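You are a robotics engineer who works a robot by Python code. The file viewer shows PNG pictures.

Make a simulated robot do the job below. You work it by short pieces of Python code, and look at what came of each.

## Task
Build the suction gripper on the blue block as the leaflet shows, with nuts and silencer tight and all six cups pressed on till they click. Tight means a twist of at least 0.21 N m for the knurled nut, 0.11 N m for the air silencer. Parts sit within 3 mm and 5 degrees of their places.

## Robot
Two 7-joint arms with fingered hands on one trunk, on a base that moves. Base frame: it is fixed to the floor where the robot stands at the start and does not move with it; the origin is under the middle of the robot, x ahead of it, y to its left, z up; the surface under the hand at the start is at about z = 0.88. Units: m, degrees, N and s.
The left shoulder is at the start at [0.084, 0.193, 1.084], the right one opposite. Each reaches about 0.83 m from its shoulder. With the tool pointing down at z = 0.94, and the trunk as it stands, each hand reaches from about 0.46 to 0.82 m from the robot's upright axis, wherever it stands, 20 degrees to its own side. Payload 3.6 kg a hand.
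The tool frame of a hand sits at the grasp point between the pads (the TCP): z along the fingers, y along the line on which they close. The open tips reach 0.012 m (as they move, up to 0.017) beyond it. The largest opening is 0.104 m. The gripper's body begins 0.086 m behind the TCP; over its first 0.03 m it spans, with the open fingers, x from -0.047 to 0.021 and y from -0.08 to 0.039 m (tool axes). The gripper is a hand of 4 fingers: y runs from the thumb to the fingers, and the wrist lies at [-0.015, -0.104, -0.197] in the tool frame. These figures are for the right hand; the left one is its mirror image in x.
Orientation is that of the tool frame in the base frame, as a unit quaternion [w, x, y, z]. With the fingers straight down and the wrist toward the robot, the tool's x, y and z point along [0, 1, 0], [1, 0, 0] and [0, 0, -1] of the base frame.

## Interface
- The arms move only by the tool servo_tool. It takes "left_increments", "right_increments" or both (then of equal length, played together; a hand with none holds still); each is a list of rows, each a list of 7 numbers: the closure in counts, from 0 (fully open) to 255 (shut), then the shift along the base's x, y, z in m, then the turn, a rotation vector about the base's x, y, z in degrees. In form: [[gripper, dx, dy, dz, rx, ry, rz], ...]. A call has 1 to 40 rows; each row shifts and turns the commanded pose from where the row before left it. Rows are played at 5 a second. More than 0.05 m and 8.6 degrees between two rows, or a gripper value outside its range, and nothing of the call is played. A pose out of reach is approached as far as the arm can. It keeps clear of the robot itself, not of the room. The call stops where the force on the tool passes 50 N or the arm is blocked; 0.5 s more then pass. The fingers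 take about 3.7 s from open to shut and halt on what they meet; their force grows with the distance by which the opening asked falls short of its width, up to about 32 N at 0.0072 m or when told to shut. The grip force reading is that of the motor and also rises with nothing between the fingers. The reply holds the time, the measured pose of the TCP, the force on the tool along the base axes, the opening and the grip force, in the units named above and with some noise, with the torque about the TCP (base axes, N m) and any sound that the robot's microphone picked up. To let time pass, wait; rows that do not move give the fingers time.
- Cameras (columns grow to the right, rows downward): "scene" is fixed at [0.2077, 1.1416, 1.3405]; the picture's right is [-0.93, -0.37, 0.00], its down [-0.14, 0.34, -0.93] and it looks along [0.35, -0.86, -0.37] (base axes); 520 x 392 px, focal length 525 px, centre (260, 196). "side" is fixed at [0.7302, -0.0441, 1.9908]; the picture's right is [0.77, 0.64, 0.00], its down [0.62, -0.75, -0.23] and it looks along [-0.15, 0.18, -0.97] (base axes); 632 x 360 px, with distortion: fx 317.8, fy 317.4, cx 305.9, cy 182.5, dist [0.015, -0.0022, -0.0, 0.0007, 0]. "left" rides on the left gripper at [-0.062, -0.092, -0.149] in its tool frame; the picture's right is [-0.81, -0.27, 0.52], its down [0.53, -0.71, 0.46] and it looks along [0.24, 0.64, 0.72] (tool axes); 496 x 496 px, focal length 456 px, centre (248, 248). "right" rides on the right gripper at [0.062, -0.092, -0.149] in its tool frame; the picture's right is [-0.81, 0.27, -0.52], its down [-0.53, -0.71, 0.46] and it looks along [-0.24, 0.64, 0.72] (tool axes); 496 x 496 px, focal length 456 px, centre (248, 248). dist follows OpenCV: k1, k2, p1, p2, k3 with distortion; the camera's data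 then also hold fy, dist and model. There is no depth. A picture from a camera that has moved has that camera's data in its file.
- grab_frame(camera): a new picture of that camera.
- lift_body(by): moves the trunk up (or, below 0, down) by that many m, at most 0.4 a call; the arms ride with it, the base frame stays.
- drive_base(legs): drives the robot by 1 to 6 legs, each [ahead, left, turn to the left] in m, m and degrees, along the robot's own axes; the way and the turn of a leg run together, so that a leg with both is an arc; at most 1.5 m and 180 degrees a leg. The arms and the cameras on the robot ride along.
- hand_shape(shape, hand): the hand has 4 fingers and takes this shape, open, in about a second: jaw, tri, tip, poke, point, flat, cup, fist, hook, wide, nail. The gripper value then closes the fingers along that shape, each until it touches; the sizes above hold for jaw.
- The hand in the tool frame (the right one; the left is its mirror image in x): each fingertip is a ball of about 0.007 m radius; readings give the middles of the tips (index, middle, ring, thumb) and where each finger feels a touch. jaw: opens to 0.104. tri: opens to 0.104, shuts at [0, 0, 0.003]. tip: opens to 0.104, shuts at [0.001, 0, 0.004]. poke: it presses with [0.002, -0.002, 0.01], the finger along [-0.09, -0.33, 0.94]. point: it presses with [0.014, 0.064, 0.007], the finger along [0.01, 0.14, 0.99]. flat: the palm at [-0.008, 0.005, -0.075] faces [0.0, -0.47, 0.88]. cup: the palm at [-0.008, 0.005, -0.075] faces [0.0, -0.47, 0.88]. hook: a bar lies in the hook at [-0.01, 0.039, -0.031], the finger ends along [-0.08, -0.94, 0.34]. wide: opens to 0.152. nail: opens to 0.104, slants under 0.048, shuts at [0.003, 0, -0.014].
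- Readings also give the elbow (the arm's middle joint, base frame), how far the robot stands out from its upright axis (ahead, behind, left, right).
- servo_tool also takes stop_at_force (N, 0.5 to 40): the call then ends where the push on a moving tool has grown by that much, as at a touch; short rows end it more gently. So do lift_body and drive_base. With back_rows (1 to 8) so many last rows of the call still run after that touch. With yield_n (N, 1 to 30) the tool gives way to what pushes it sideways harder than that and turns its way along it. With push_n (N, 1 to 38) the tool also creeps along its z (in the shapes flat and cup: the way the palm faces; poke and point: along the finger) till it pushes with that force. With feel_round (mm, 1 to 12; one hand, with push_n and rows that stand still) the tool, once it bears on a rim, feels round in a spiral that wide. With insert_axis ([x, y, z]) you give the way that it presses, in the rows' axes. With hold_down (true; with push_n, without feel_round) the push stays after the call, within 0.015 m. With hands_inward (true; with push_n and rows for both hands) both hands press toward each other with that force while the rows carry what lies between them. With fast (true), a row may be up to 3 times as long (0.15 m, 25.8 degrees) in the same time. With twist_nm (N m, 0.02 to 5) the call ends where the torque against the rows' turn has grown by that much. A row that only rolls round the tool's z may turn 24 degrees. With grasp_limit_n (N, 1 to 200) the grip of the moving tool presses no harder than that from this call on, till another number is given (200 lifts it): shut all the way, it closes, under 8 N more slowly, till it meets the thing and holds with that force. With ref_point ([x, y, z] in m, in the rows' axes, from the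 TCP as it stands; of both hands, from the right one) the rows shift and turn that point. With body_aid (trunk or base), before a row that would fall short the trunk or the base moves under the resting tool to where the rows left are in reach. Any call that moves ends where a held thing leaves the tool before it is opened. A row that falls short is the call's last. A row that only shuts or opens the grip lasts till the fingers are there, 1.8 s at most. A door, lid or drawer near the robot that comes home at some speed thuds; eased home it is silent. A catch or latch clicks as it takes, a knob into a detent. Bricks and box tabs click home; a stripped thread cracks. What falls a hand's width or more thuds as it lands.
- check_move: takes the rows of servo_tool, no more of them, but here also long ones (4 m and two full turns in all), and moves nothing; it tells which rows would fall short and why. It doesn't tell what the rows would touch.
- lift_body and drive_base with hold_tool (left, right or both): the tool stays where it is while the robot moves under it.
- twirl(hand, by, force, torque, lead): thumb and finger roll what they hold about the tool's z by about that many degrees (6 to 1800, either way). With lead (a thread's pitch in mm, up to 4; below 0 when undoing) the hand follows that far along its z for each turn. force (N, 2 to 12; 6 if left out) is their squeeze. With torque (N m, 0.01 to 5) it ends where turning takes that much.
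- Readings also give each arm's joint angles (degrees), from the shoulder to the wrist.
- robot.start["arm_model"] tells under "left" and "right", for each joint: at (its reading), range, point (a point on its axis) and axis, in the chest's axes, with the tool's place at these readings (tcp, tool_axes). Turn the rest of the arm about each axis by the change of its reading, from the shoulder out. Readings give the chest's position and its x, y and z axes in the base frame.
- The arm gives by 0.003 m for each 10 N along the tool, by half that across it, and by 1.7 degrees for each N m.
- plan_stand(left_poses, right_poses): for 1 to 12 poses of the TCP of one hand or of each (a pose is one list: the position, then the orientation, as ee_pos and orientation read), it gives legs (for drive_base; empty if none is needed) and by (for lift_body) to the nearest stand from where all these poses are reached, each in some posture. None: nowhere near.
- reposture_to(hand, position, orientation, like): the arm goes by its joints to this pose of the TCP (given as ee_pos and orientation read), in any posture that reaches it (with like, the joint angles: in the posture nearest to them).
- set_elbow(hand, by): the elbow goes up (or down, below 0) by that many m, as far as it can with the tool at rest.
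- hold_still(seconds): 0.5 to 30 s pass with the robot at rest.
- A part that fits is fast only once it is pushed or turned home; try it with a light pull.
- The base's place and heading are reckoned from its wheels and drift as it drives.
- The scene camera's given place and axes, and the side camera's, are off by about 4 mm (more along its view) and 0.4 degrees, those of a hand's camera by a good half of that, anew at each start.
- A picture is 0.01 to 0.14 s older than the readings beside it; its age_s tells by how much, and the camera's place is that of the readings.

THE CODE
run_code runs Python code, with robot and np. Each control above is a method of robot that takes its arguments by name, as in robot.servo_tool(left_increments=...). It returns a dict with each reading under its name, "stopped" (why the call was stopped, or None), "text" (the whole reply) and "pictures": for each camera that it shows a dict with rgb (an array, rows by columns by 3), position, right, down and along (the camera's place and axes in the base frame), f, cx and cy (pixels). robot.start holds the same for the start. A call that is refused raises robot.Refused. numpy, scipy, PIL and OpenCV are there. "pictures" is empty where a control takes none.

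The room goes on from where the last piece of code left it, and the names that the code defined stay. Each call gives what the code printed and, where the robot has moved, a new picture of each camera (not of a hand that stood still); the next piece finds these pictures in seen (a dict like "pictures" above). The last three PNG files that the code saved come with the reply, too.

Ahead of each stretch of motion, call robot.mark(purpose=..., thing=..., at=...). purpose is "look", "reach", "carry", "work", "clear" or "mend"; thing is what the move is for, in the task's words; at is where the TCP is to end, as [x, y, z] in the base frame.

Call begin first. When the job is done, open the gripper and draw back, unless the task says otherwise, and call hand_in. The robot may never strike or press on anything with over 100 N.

Request:
begin()

```text
The code runs in /workdir/runs/start0.
t: 0.0
left_ee_pos: [0.4563, 0.3243, 1.1998]
left_orientation: [0.0, 0.707, 0.707, 0.0]
left_force: [0.4, -0.6, -0.6]
left_wrist_torque: [-0.01, -0.01, -0.02]
left_width: 0.1038
left_grasp_force: 0.2
left_shape: jaw
left_fingertips: [[-0.0058, 0.0577, 0.0036], [0.0111, 0.0581, 0.004], [0.0279, 0.06, 0.0007], [0.0006, -0.0588, 0.002]]
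left_joint angles: [29.2, 121.7, 40.4, 98.3, 112.4, -81.6, 27.8]
left_elbow: [0.1169, 0.4458, 1.2617]
right_ee_pos: [0.4187, -0.0307, 1.2216]
right_orientation: [0.0, 0.707, 0.707, 0.0]
right_force: [-0.8, 0.5, 0.6]
right_wrist_torque: [-0.02, -0.02, 0.0]
right_width: 0.1034
right_grasp_force: 0.0
right_shape: jaw
right_fingertips: [[0.006, 0.0572, 0.0038], [-0.0114, 0.0584, 0.0034], [-0.0281, 0.059, -0.0005], [-0.0005, -0.0582, 0.0018]]
right_joint angles: [159.0, 23.4, -64.1, 99.9, -87.0, 115.2, -103.2]
right_elbow: [0.317, -0.2928, 1.267]
trunk travel left (down, up): [-0.314, 0.222]
robot x, y, heading: [-0.0016, 0.0007, 0.2]
stands out: [0.532, 0.282, 0.524, 0.363]
chest position: [0.0677, 0.0001, 1.0944]
chest axes: [[0.8335, 0.0, -0.5525], [0.0, 1.0, 0.0], [0.5525, 0.0, 0.8335]]
at 0 s; pictures: scene, right, left, side
```

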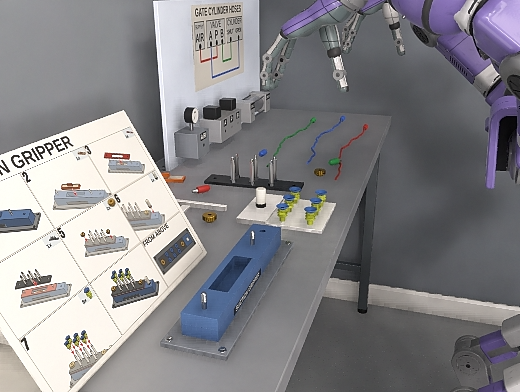

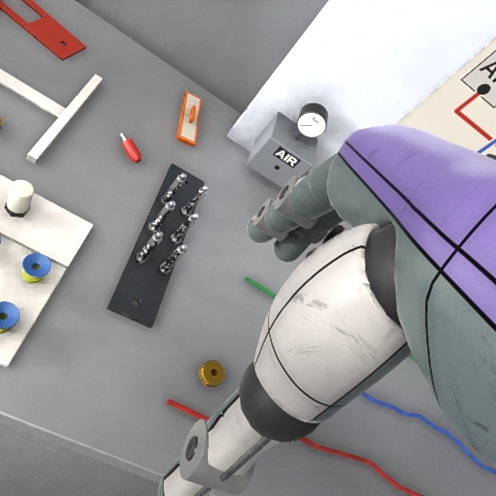

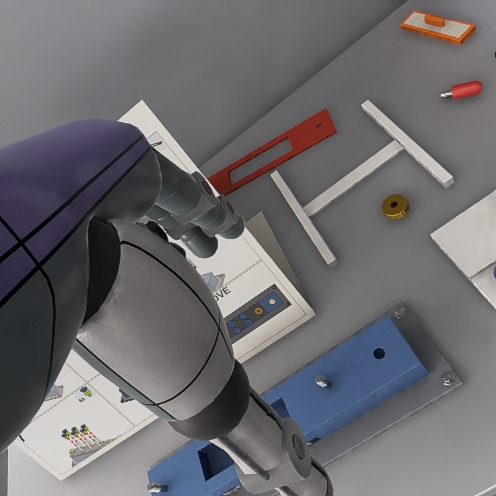

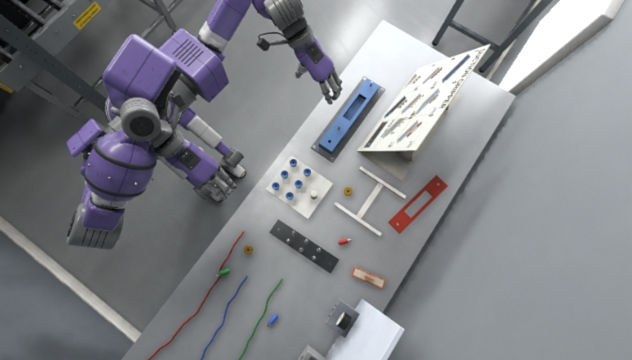

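```python
import cv2, os
from PIL import Image
print(robot.start.keys())
P=robot.start['pictures']
for k,p in P.items():
    print(k,{a:(b if a!='rgb' else b.shape) for a,b in p.items()})
def crop(p,x0,y0,x1,y1,s,name):
    im=p['rgb'] if isinstance(p,dict) else p
    c=cv2.resize(np.ascontiguousarray(im[y0:y1,x0:x1]),None,fx=s,fy=s,interpolation=cv2.INTER_CUBIC)
    Image.fromarray(np.clip(c,0,255).astype(np.uint8)).save(name)
crop(P['scene'],0,100,220,392,4.5,'a.png')
crop(P['scene'],140,130,360,370,5,'b.png')
crop(P['side'],220,60,480,340,4,'c.png')
print(robot.start['arm_model'])
```

```text
dict_keys(['stopped', 'text', 't', 'left_ee_pos', 'left_orientation', 'left_force', 'left_wrist_torque', 'left_width', 'left_grasp_force', 'left_shape', 'left_fingertips', 'left_joint angles', 'left_elbow', 'right_ee_pos', 'right_orientation', 'right_force', 'right_wrist_torque', 'right_width', 'right_grasp_force', 'right_shape', 'right_fingertips', 'right_joint angles', 'right_elbow', 'trunk travel left (down, up)', 'robot x, y, heading', 'stands out', 'chest position', 'chest axes', 'pictures', 'arm_model'])
scene {'position': array([0.2077, 1.1416, 1.3405]), 'right': array([-0.9278, -0.3732,  0.    ]), 'down': array([-0.1372,  0.3412, -0.9299]), 'along': array([ 0.347 , -0.8627, -0.3678]), 'f': 525.1, 'cx': 260.0, 'cy': 196.0, 'age_s': 0.116, 'rgb': (392, 520, 3)}
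right {'position': array([0.3278, 0.0306, 1.3687]), 'right': array([ 0.2767, -0.8099,  0.5172]), 'down': array([-0.7114, -0.5345, -0.4564]), 'along': array([ 0.646 , -0.2416, -0.724 ]), 'f': 455.9, 'cx': 248.0, 'cy': 248.0, 'age_s': 0.119, 'rgb': (496, 496, 3)}
left {'position': array([0.3637, 0.262 , 1.35  ]), 'right': array([-0.2745, -0.8101, -0.518 ]), 'down': array([-0.7131,  0.5329, -0.4555]), 'along': array([ 0.645 ,  0.2444, -0.724 ]), 'f': 455.9, 'cx': 248.0, 'cy': 248.0, 'age_s': 0.111, 'rgb': (496, 496, 3)}
side {'position': array([ 0.7302, -0.0441,  1.9908]), 'right': array([0.7696, 0.6386, 0.    ]), 'down': array([ 0.6213, -0.7488, -0.2308]), 'along': array([-0.1474,  0.1776, -0.973 ]), 'f': 317.8, 'cx': 305.9, 'cy': 182.5, 'fy': 317.4, 'dist': array([ 0.015 , -0.0022, -0.    ,  0.0007,  0.    ]), 'model': 'radial', 'age_s': 0.131, 'rgb': (360, 632, 3)}
{'left': {'at': [29.18, 121.71, 40.41, 98.34, 112.41, -81.64, 27.79], 'range': [[-66.0, 170.0], [-23.0, 147.0], [-147.0, 147.0], [2.0, 144.0], [-164.0, 164.0], [-115.0, 115.0], [-172.0, 172.0]], 'point': [[0.02, 0.1246, 0.0], [0.02, 0.1926, 0.0], [-0.004, 0.2722, 0.043], [-0.0484, 0.4481, 0.1681], [-0.0146, 0.4287, 0.2565], [0.0693, 0.3385, 0.4087], [0.1212, 0.3385, 0.3904]], 'axis': [[0.0, -1.0, 0.0], [0.8731, 0.0, 0.4876], [0.2563, -0.8507, -0.459], [0.8818, 0.4003, -0.2494], [-0.4288, 0.4606, -0.7771], [-0.1547, -0.885, -0.4392], [-0.9429, -0.0004, 0.333]], 'slides': [False, False, False, False, False, False, False], 'tcp': [0.2654, 0.3236, 0.3021], 'tool_axes': [[-0.0006, 1.0, -0.0006], [0.8334, 0.0008, 0.5527], [0.5527, -0.0002, -0.8334]]}, 'right': {'at': [158.95, 23.4, -64.06, 99.85, -86.97, 115.16, -103.21], 'range': [[-66.0, 170.0], [-23.0, 147.0], [-147.0, 147.0], [2.0, 144.0], [-164.0, 164.0], [-115.0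, 115.0], [-172.0, 172.0]], 'point': [[0.02, -0.1246, 0.0], [0.02, -0.1926, 0.0], [0.0508, -0.2298, 0.0802], [0.1147, -0.2925, 0.2815], [0.0921, -0.2186, 0.3396], [0.027, -0.046, 0.4055], [0.0789, -0.046, 0.3872]], 'axis': [[0.0, -1.0, 0.0], [0.9333, 0.0, -0.3591], [0.3296, -0.3972, 0.8565], [-0.9017, -0.4015, 0.1608], [-0.3323, 0.8811, 0.3366], [-0.3241, 0.2285, -0.918], [0.943, 0.0002, -0.3328]], 'slides': [False, False, False, False, False, False, False], 'tcp': [0.2231, -0.031, 0.2989], 'tool_axes': [[-0.0002, 1.0, 0.0001], [0.8333, 0.0001, 0.5528], [0.5528, 0.0002, -0.8333]]}}
at 0 s; pictures: a.png, b.png, c.png
```

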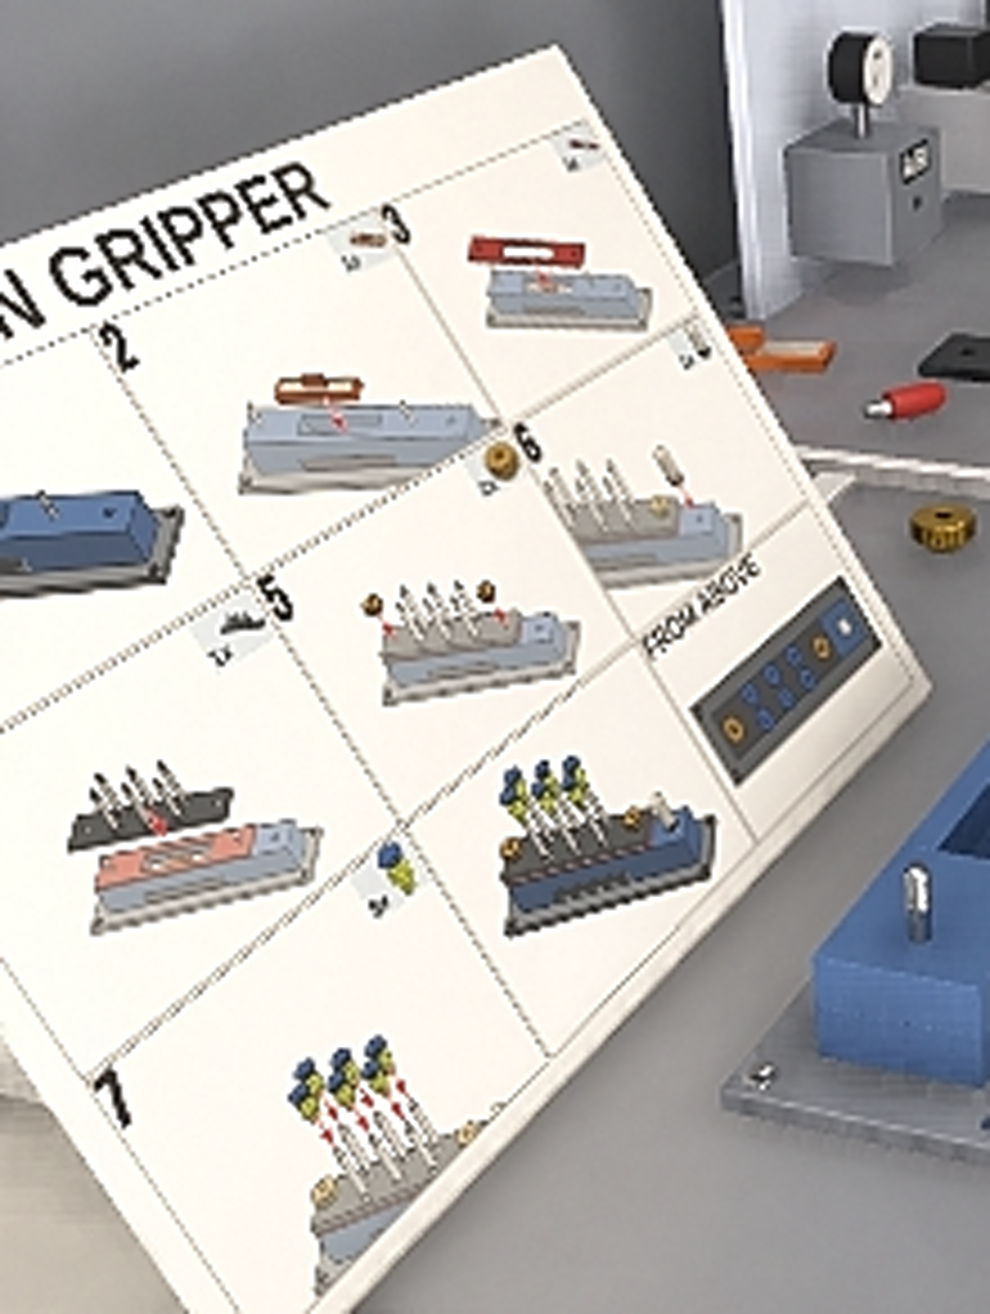

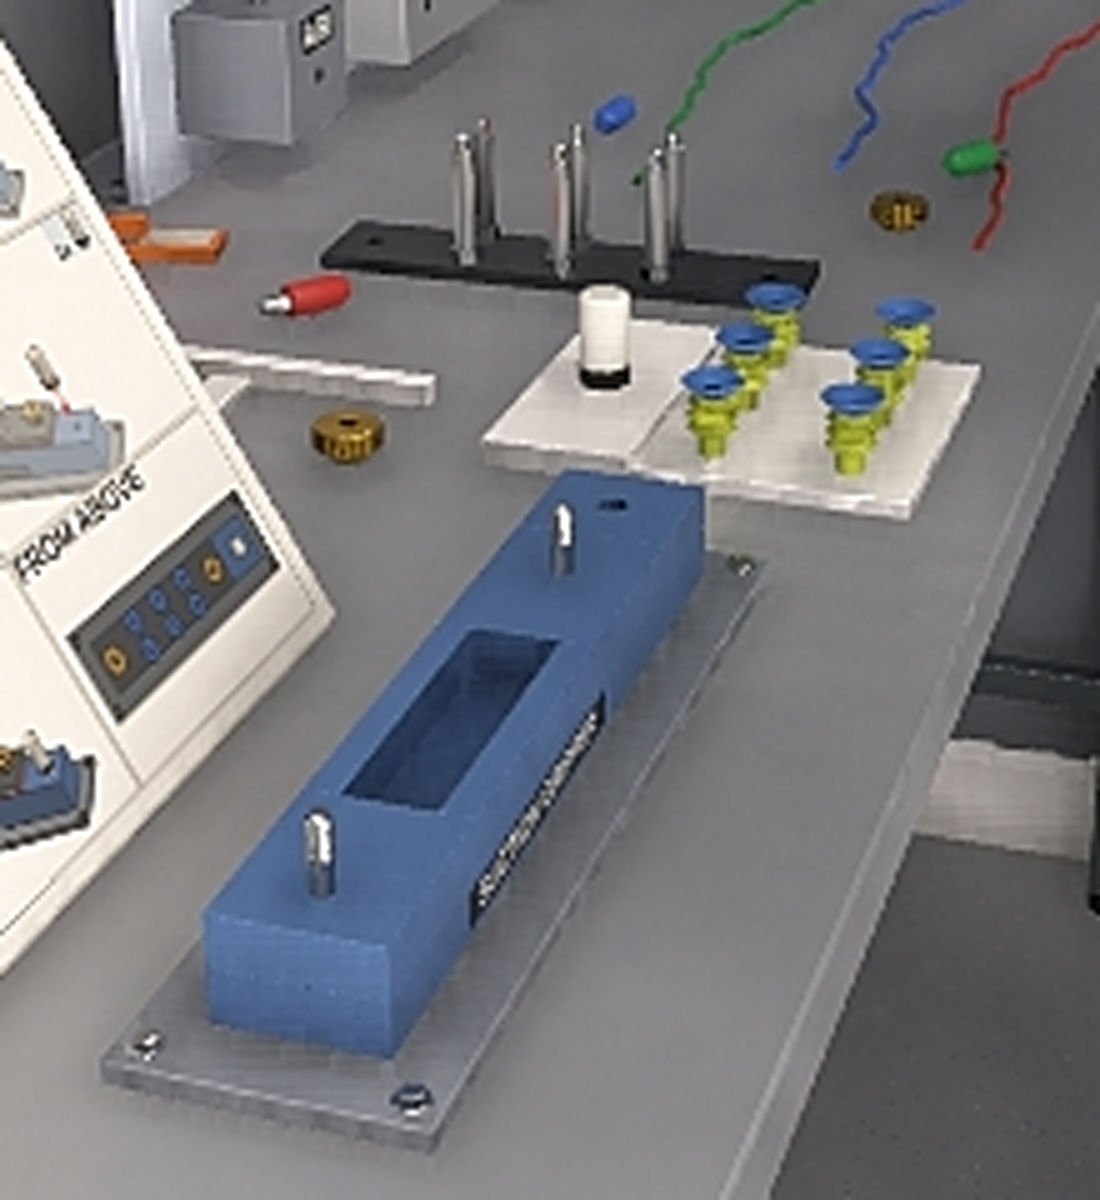

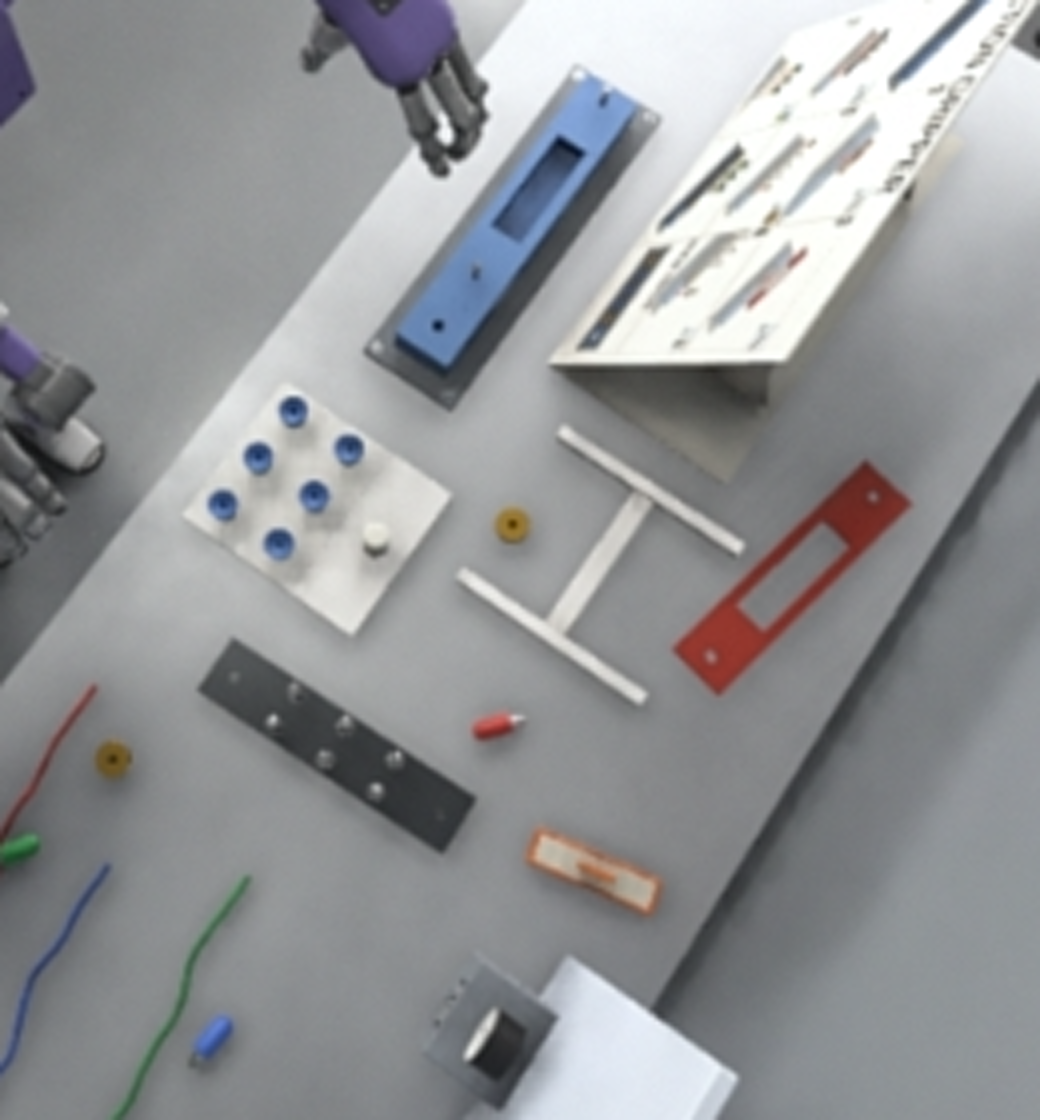

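```python
from scipy.spatial.transform import Rotation as Rot
from scipy.optimize import least_squares
np.set_printoptions(precision=4,suppress=True,linewidth=160)
def grab(cam,n=6):
    ims=[];pos=[]
    for i in range(n):
        r=robot.grab_frame(camera=cam); p=r['pictures'][cam]; ims.append(p['rgb'].astype(np.float32)); pos.append(np.r_[p['position'],p['right'],p['down'],p['along']])
    p=dict(p); p['rgb']=np.mean(ims,0); m=np.mean(pos,0)
    p['position']=m[:3]; M=m[3:].reshape(3,3); U,_,Vt=np.linalg.svd(M); M=U@Vt
    p['right'],p['down'],p['along']=M
    p['r']={k:v for k,v in r.items() if k!='pictures'}
    p['sd']=np.std(pos,0)
    return p
def RM(p): return np.array([p['right'],p['down'],p['along']])
def proj(p,X):
    X=np.asarray(X,float); c=(X-p['position'])@RM(p).T
    x=c[...,0]/c[...,2]; y=c[...,1]/c[...,2]
    if 'dist' in p:
        k1,k2,p1,p2,k3=p['dist']; r2=x*x+y*y; d=1+k1*r2+k2*r2**2+k3*r2**3
        x,y=x*d+2*p1*x*y+p2*(r2+2*x*x), y*d+p1*(r2+2*y*y)+2*p2*x*y
    return np.stack([p['f']*x+p['cx'],p.get('fy',p['f'])*y+p['cy']],-1)
def ray(p,uv):
    u,v=uv; x0=(u-p['cx'])/p['f']; y0=(v-p['cy'])/p.get('fy',p['f']); x,y=x0,y0
    if 'dist' in p:
        k1,k2,p1,p2,k3=p['dist']
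        for i in range(10):
            r2=x*x+y*y; d=1+k1*r2+k2*r2**2+k3*r2**3
            x=(x0-2*p1*x*y-p2*(r2+2*x*x))/d; y=(y0-p1*(r2+2*y*y)-2*p2*x*y)/d
    d=np.array([x,y,1])@RM(p); return d/np.linalg.norm(d)
def onz(p,uv,z):
    d=ray(p,uv); return p['position']+d*(z-p['position'][2])/d[2]
def tri(obs):
    A=np.zeros((3,3));b=np.zeros(3)
    for p,uv in obs:
        d=ray(p,uv); M=np.eye(3)-np.outer(d,d); A+=M; b+=M@p['position']
    X=np.linalg.solve(A,b); return X,[np.round(proj(p,X)-uv,1) for p,uv in obs]
# continuous pixel coords: pixel i covers [i,i+1)
def sample(p,X):
    uv=proj(p,X).astype(np.float32)-0.5
    return cv2.remap(p['rgb'].astype(np.float32),uv[...,0],uv[...,1],cv2.INTER_CUBIC)
def save(im,name): Image.fromarray(np.clip(im,0,255).astype(np.uint8)).save(name)
def ortho(p,x0,x1,y0,y1,z,res,name=None,grid=0.05,gain=1):
    # up = +x, left = +y
    xs=np.arange(x1,x0,-res); ys=np.arange(y1,y0,-res)
    X=np.stack(list(np.meshgrid(xs,ys,indexing='ij'))+[np.full((len(xs),len(ys)),z)],-1)
    im=np.clip(sample(p,X)*gain,0,255).astype(np.uint8).copy()
    if grid:
        ov=im.copy()
        for x in np.arange(np.ceil(x0/grid)*grid,x1,grid):
            r=int(round((x1-x)/res)); cv2.line(ov,(0,r),(im.shape[1],r),(0,255,255),1); cv2.putText(im,'%.3f'%x,(2,r-2),0,0.4,(255,255,0),1); cv2.putText(ov,'%.3f'%x,(2,r-2),0,0.4,(255,255,0),1)
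        for y in np.arange(np.ceil(y0/grid)*grid,y1,grid):
            c=int(round((y1-y)/res)); cv2.line(ov,(c,0),(c,im.shape[0]),(0,255,255),1); cv2.putText(im,'%.3f'%y,(c+2,12),0,0.4,(255,255,0),1); cv2.putText(ov,'%.3f'%y,(c+2,12),0,0.4,(255,255,0),1)
        im=cv2.addWeighted(im,0.7,ov,0.3,0)
    if name: save(im,name)
    return im
S0={c:grab(c,8) for c in ['scene','side','left','right']}
print(S0['left']['r'],S0['left']['sd'])
ortho(S0['side'],0.35,1.0,-0.25,0.85,0.88,0.0008,'a.png')
crop(S0['left'],190,0,496,496,3,'b.png')
crop(S0['right'],0,0,300,420,3.5,'c.png')
```

```text
{'stopped': None, 'text': 'taken', 'taken': ''} [0. 0. 0. 0. 0. 0. 0. 0. 0. 0. 0. 0.]
at 0 s; pictures: a.png, b.png, c.png
```

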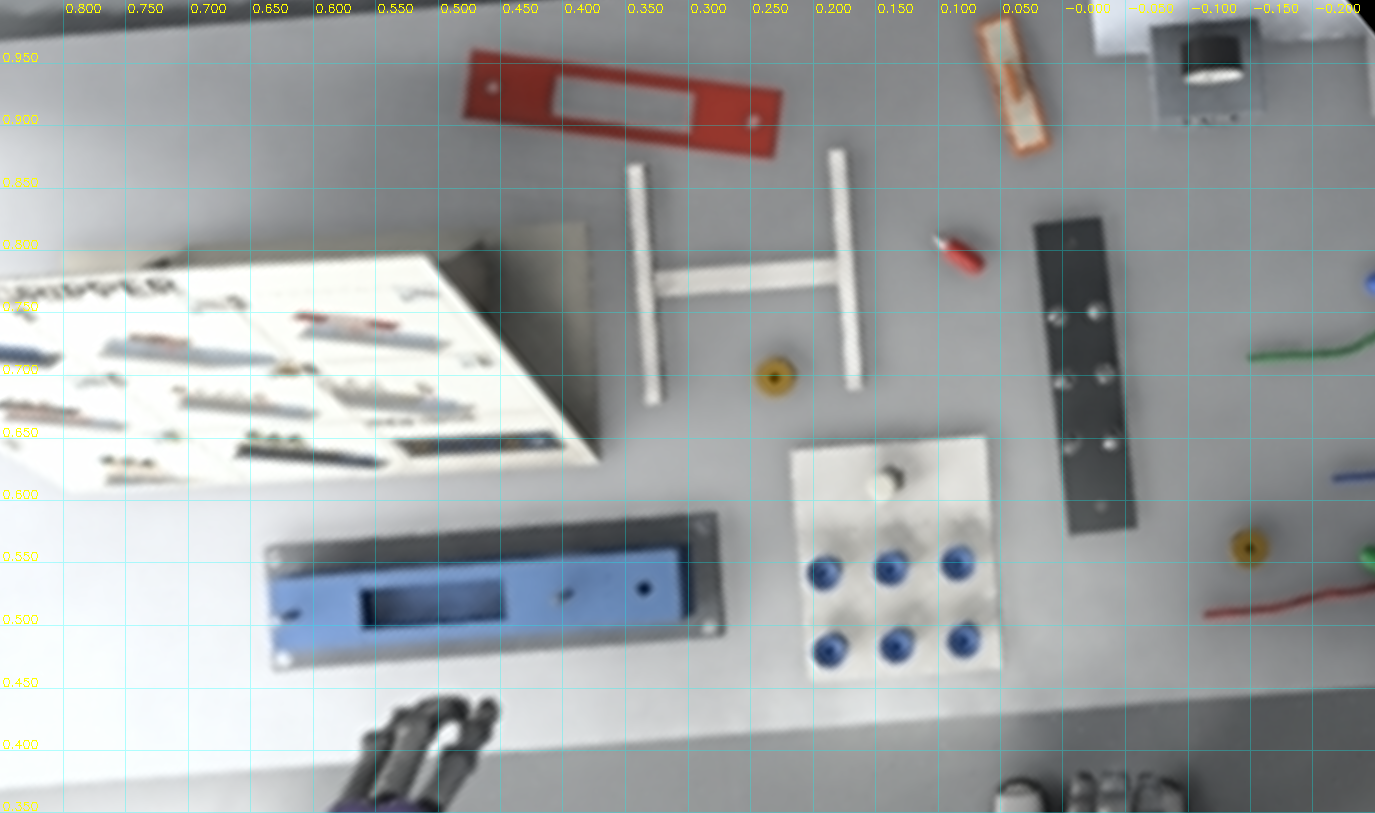

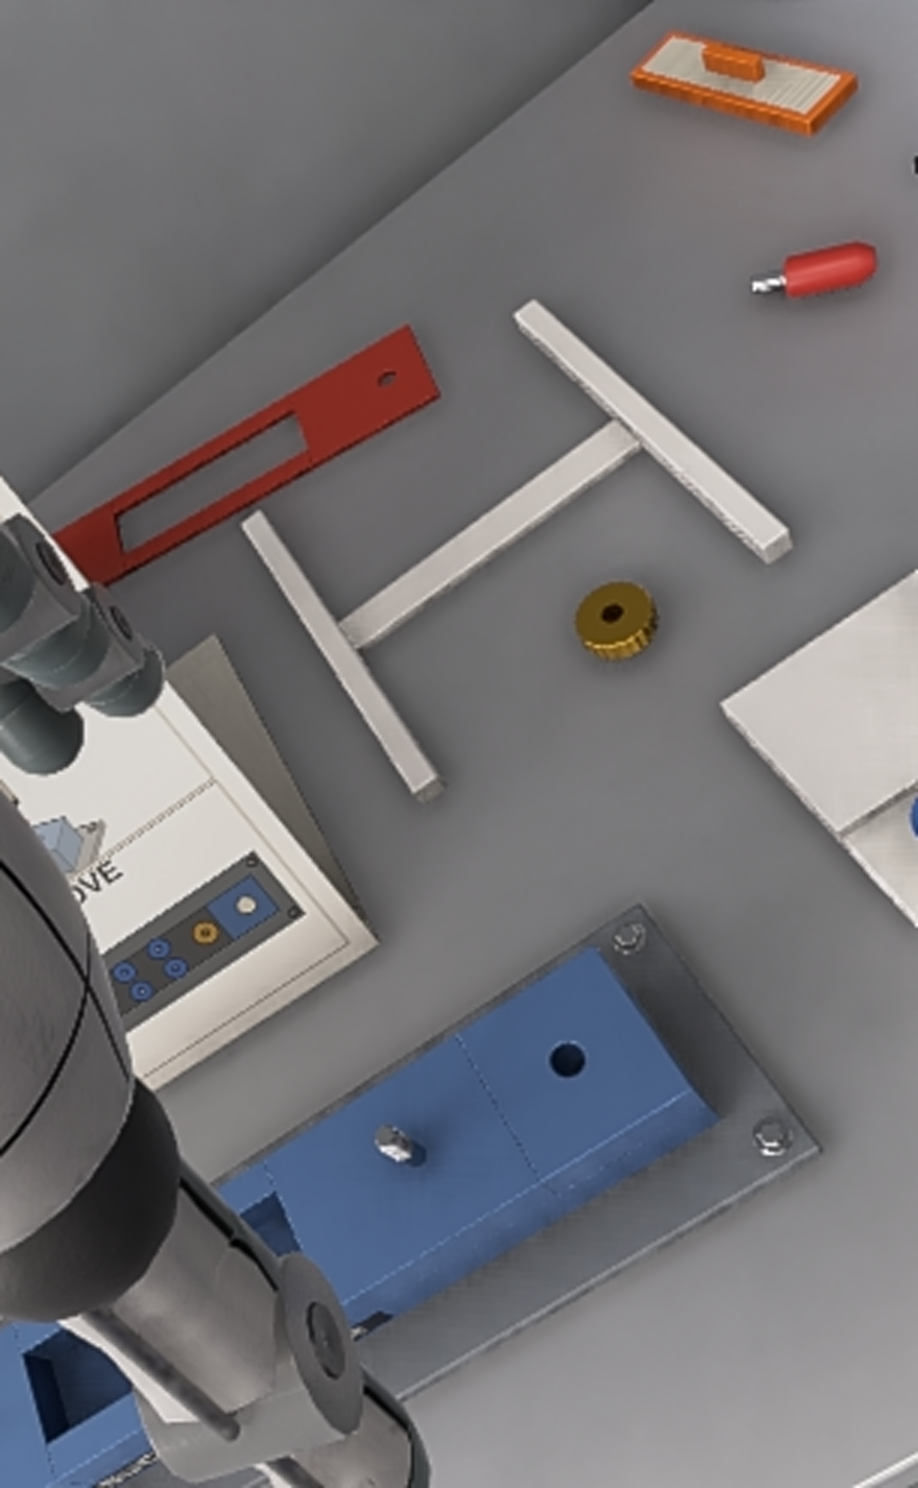

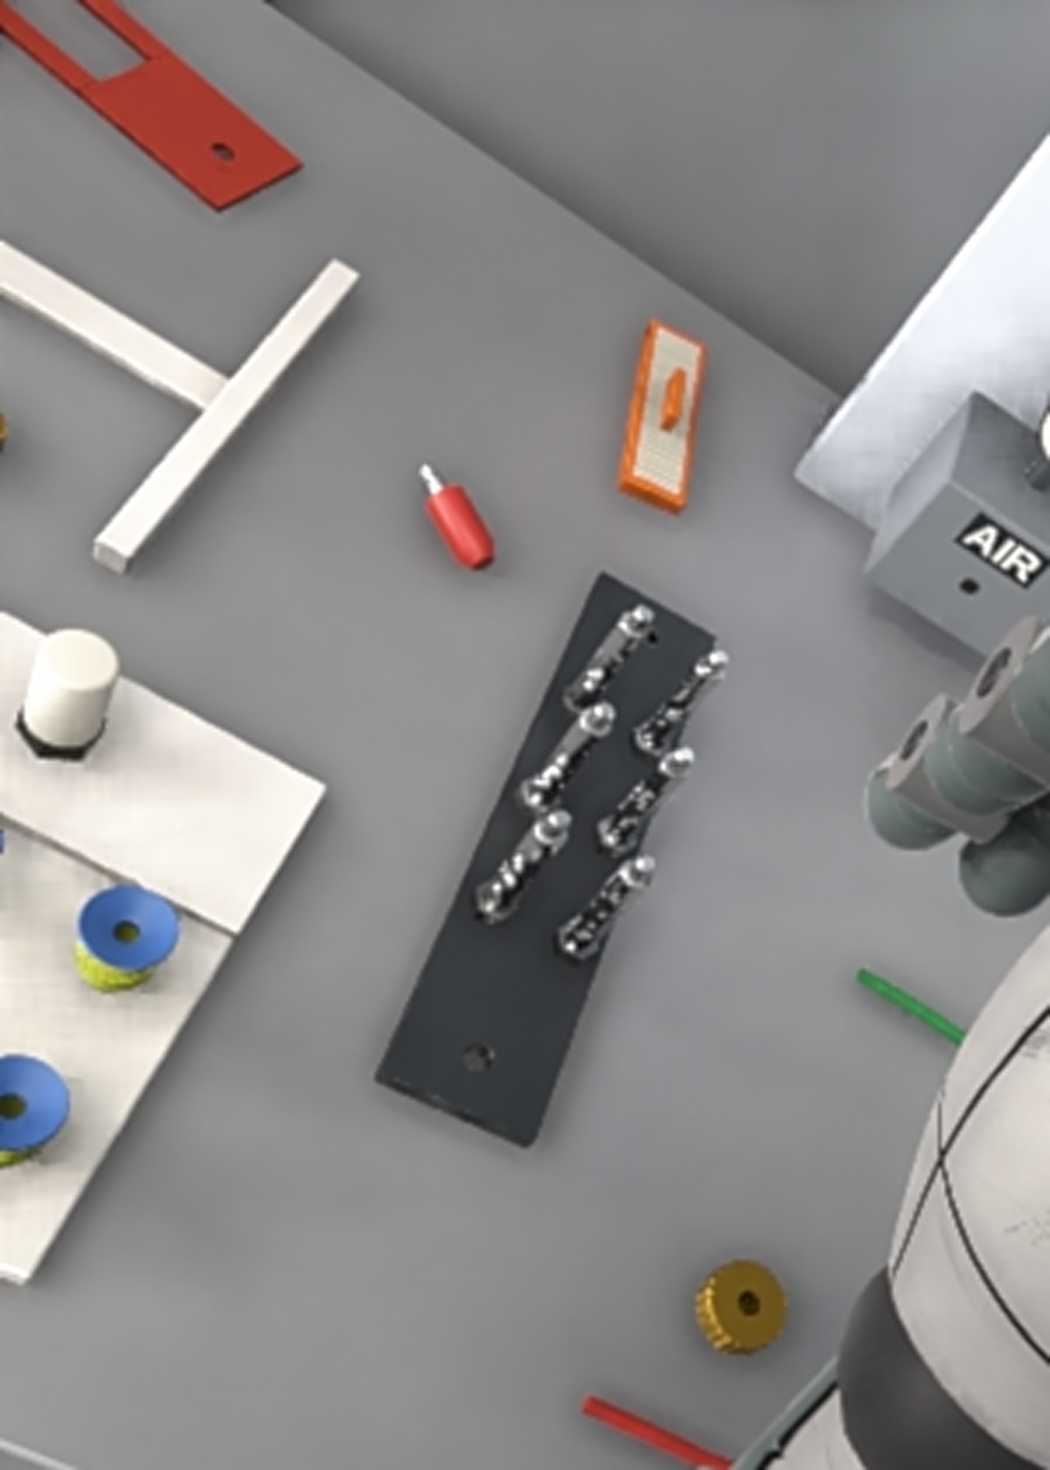

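```python
def zoom(p,u,v,h,s=10,gain=1,marks=None,gamma=1):
    # crop centred at (u,v), half size h, ticks in image px
    us=u-h+(np.arange(int(2*h*s))+0.5)/s; vs=v-h+(np.arange(int(2*h*s))+0.5)/s
    U,V=np.meshgrid(us,vs)
    im=cv2.remap(p['rgb'].astype(np.float32),(U-0.5).astype(np.float32),(V-0.5).astype(np.float32),cv2.INTER_CUBIC)
    im=(255*(np.clip(im*gain,0,255)/255)**gamma).astype(np.uint8).copy()
    st=5 if h<=25 else (10 if h<=60 else 20)
    for a in range(int(np.ceil((u-h)/st))*st,int(u+h)+1,st):
        c=int((a-u+h)*s); cv2.line(im,(c,0),(c,8),(255,255,0),1); cv2.putText(im,str(a),(c-12,20),0,0.38,(255,255,0),1)
        for b in range(int(np.ceil((v-h)/st))*st,int(v+h)+1,st):
            r=int((b-v+h)*s); cv2.circle(im,(c,r),1,(0,255,255),-1)
    for b in range(int(np.ceil((v-h)/st))*st,int(v+h)+1,st):
        r=int((b-v+h)*s); cv2.line(im,(0,r),(8,r),(255,255,0),1); cv2.putText(im,str(b),(10,r+4),0,0.38,(255,255,0),1)
    if marks is not None:
        for m in np.reshape(marks,(-1,2)):
            cv2.circle(im,(int((m[0]-u+h)*s),int((m[1]-v+h)*s)),1,(255,0,255),-1)
    return im
def tile(ims,n,name):
    H=max(i.shape[0] for i in ims);W=max(i.shape[1] for i in ims)
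    R=int(np.ceil(len(ims)/n)); out=np.zeros((R*(H+4),n*(W+4),3),np.uint8)
    for k,i in enumerate(ims): out[(k//n)*(H+4):(k//n)*(H+4)+i.shape[0],(k%n)*(W+4):(k%n)*(W+4)+i.shape[1]]=i
    save(out,name)
sc,sd,L,R=S0['scene'],S0['side'],S0['left'],S0['right']
A,_=tri([(sc,(123.6,109.5)),(sd,(416.5,150.3)),(L,(142.5,99.5))]);print(A,_)
B,_=tri([(sc,(207,252.5)),(sd,(357.7,150.5)),(L,(316,313))]);print(B,_)
C,_=tri([(sd,(418,68)),(L,(60,479))]);print(C,_)
ex=(B-C);w=np.linalg.norm(ex);ex/=w;ey=A-B;h=np.linalg.norm(ey);ey/=h;print(w,h,ex,ey)
a,b=np.meshgrid(np.arange(0,w,0.0003),np.arange(h,0,-0.0003))
save(sample(sc,C+a[...,None]*ex+b[...,None]*ey),'a.png')
save(sample(L,C+a[...,None]*ex+b[...,None]*ey)[::1,::1],'b.png')
tile([zoom(L,160,480,25),zoom(L,322,381,25),zoom(L,385,345,25),zoom(sc,203,305,25),zoom(sc,258,236,25),zoom(sc,215,214,25)],3,'c.png')
```

```text
[0.7795 0.3771 1.1446] [array([-2. , -2.3]), array([-0.8,  0.2]), array([2. , 3.4])]
[0.63   0.3698 0.884 ] [array([-2.6, -1.2]), array([-0.7,  0.2]), array([1. , 2.9])]
[0.6066 0.781  0.8964] [array([ 0. , -0.1]), array([ 0.2, -0.1])]
0.4120598831728716 0.3005886932260524 [ 0.0567 -0.9979 -0.0302] [0.4972 0.0243 0.8673]
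at 0 s; pictures: a.png, b.png, c.png
```

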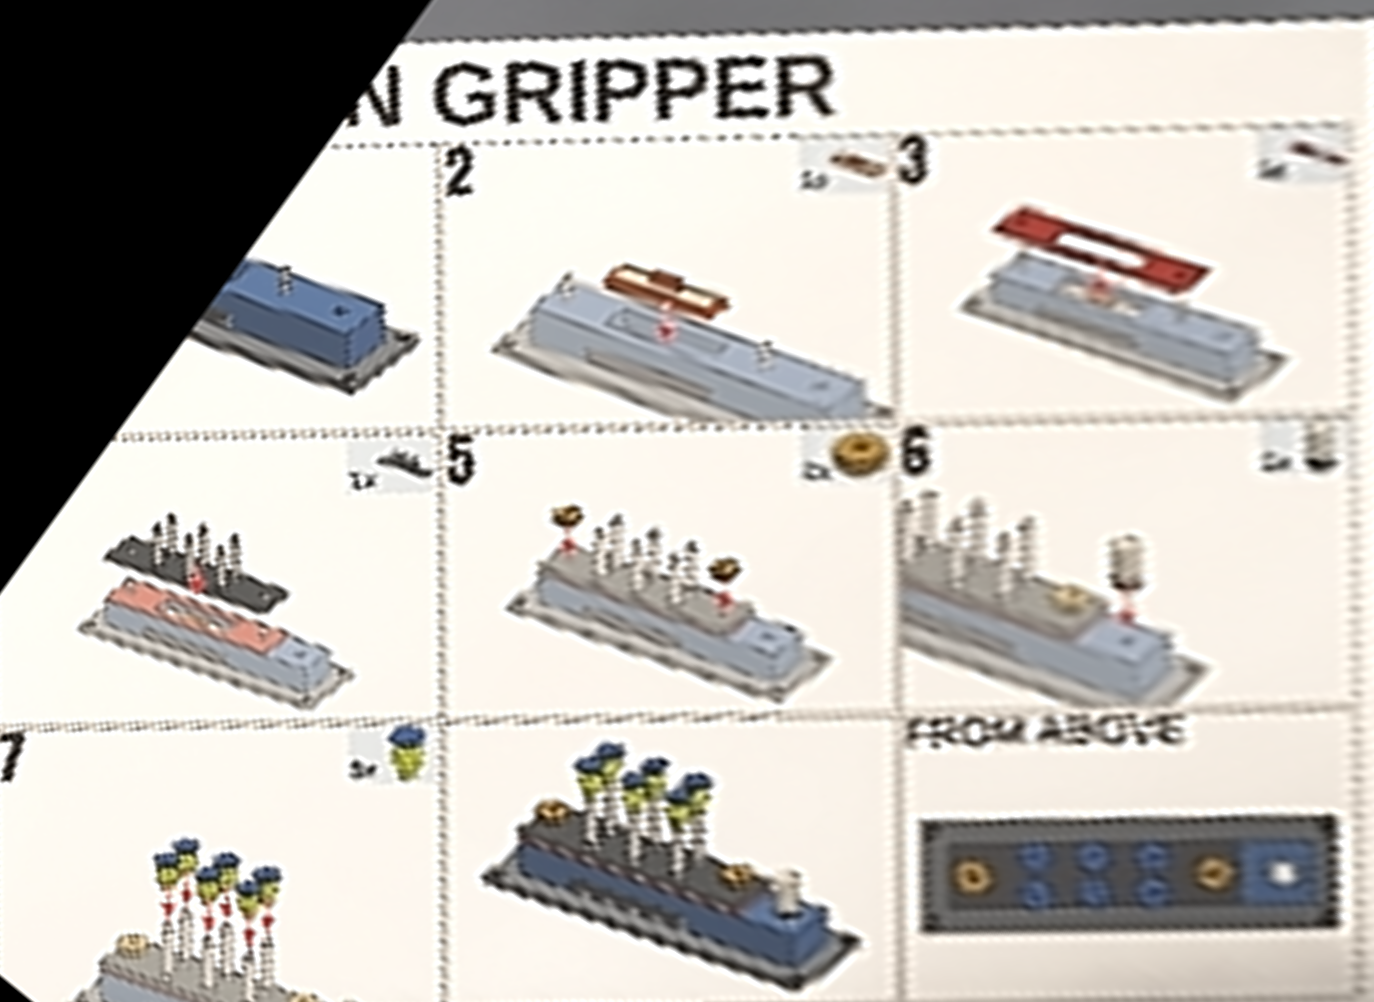

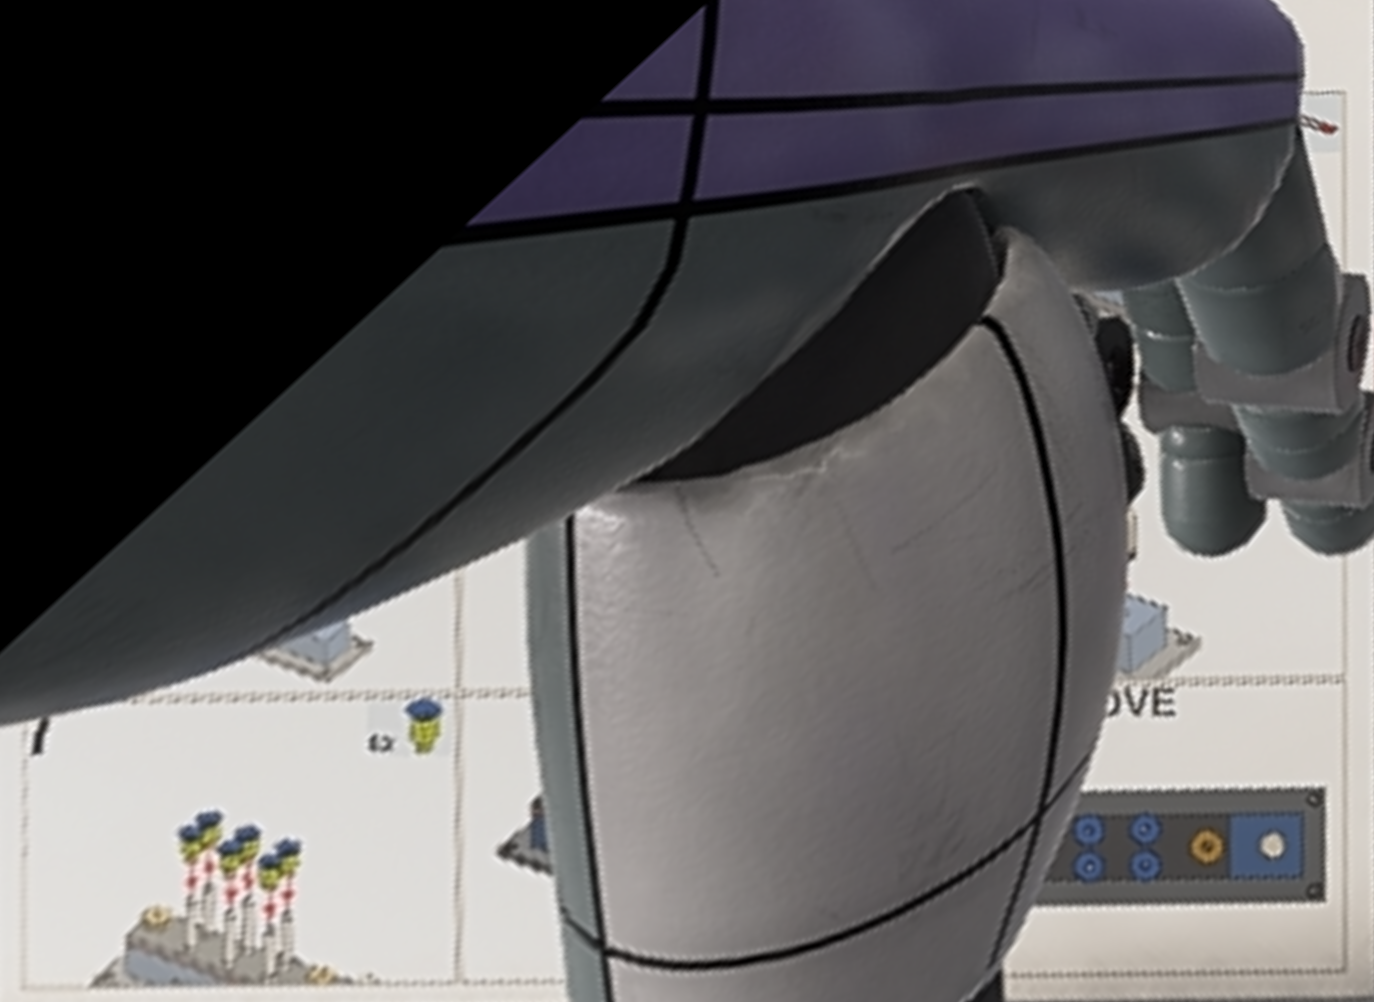

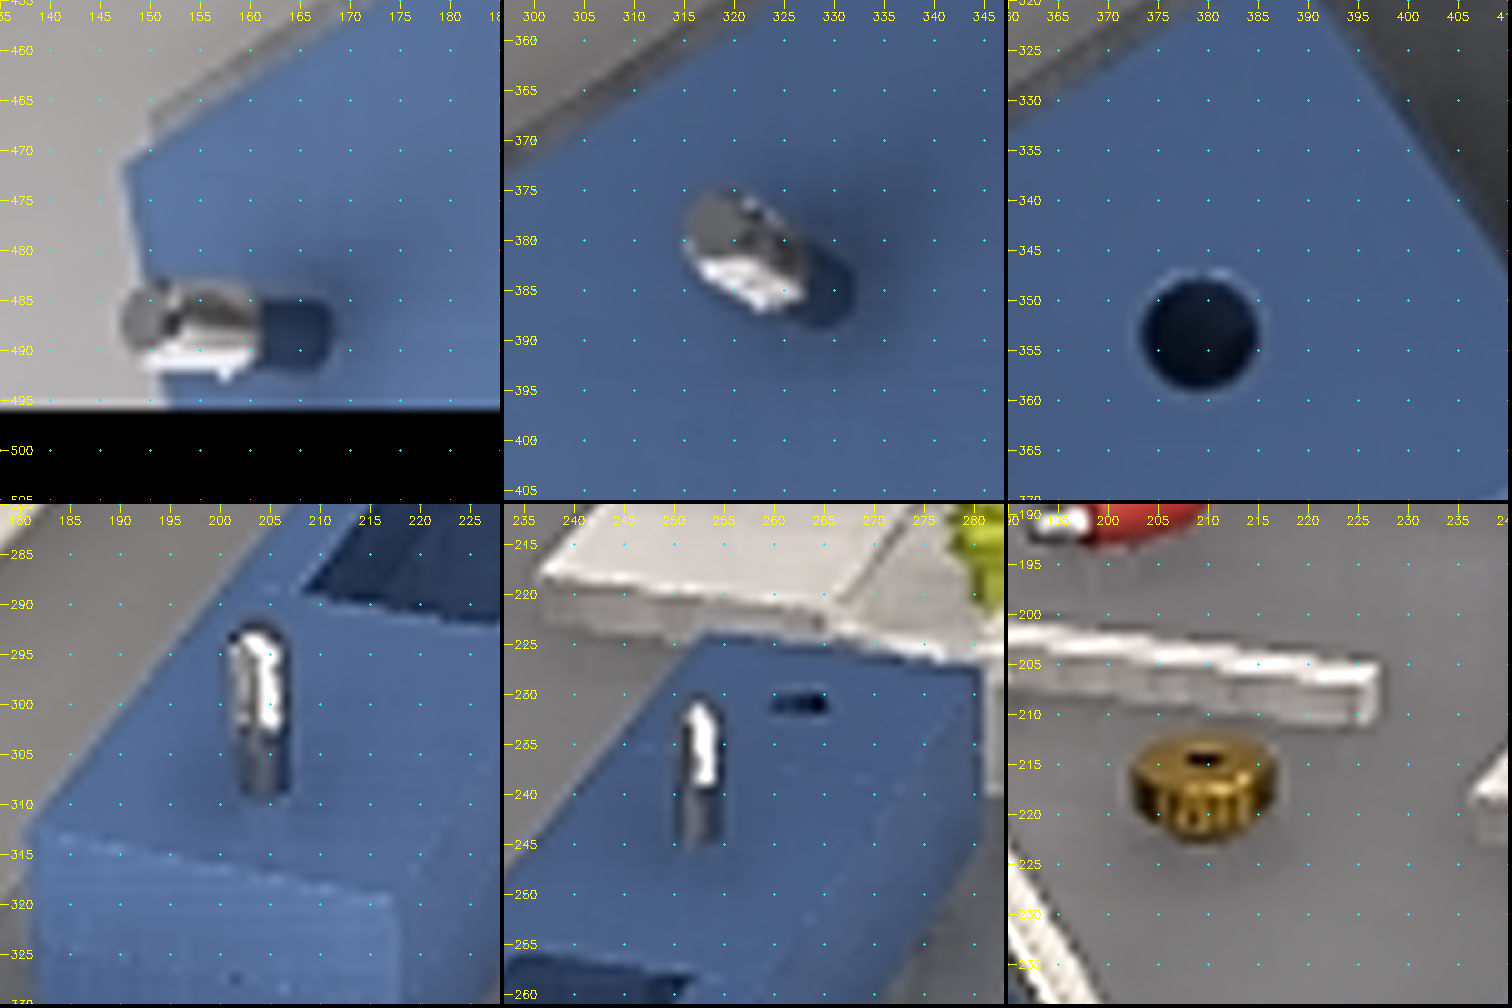

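```python
save(zoom(sc,250,195,90,8),'a.png')
save(zoom(sd,340,200,110,6.5),'b.png')
tile([zoom(L,440,35,45,8),zoom(L,350,130,45,8),zoom(L,425,205,45,8),zoom(L,425,345,45,8)],2,'c.png')
```

```text
at 0 s; pictures: a.png, b.png, c.png
```

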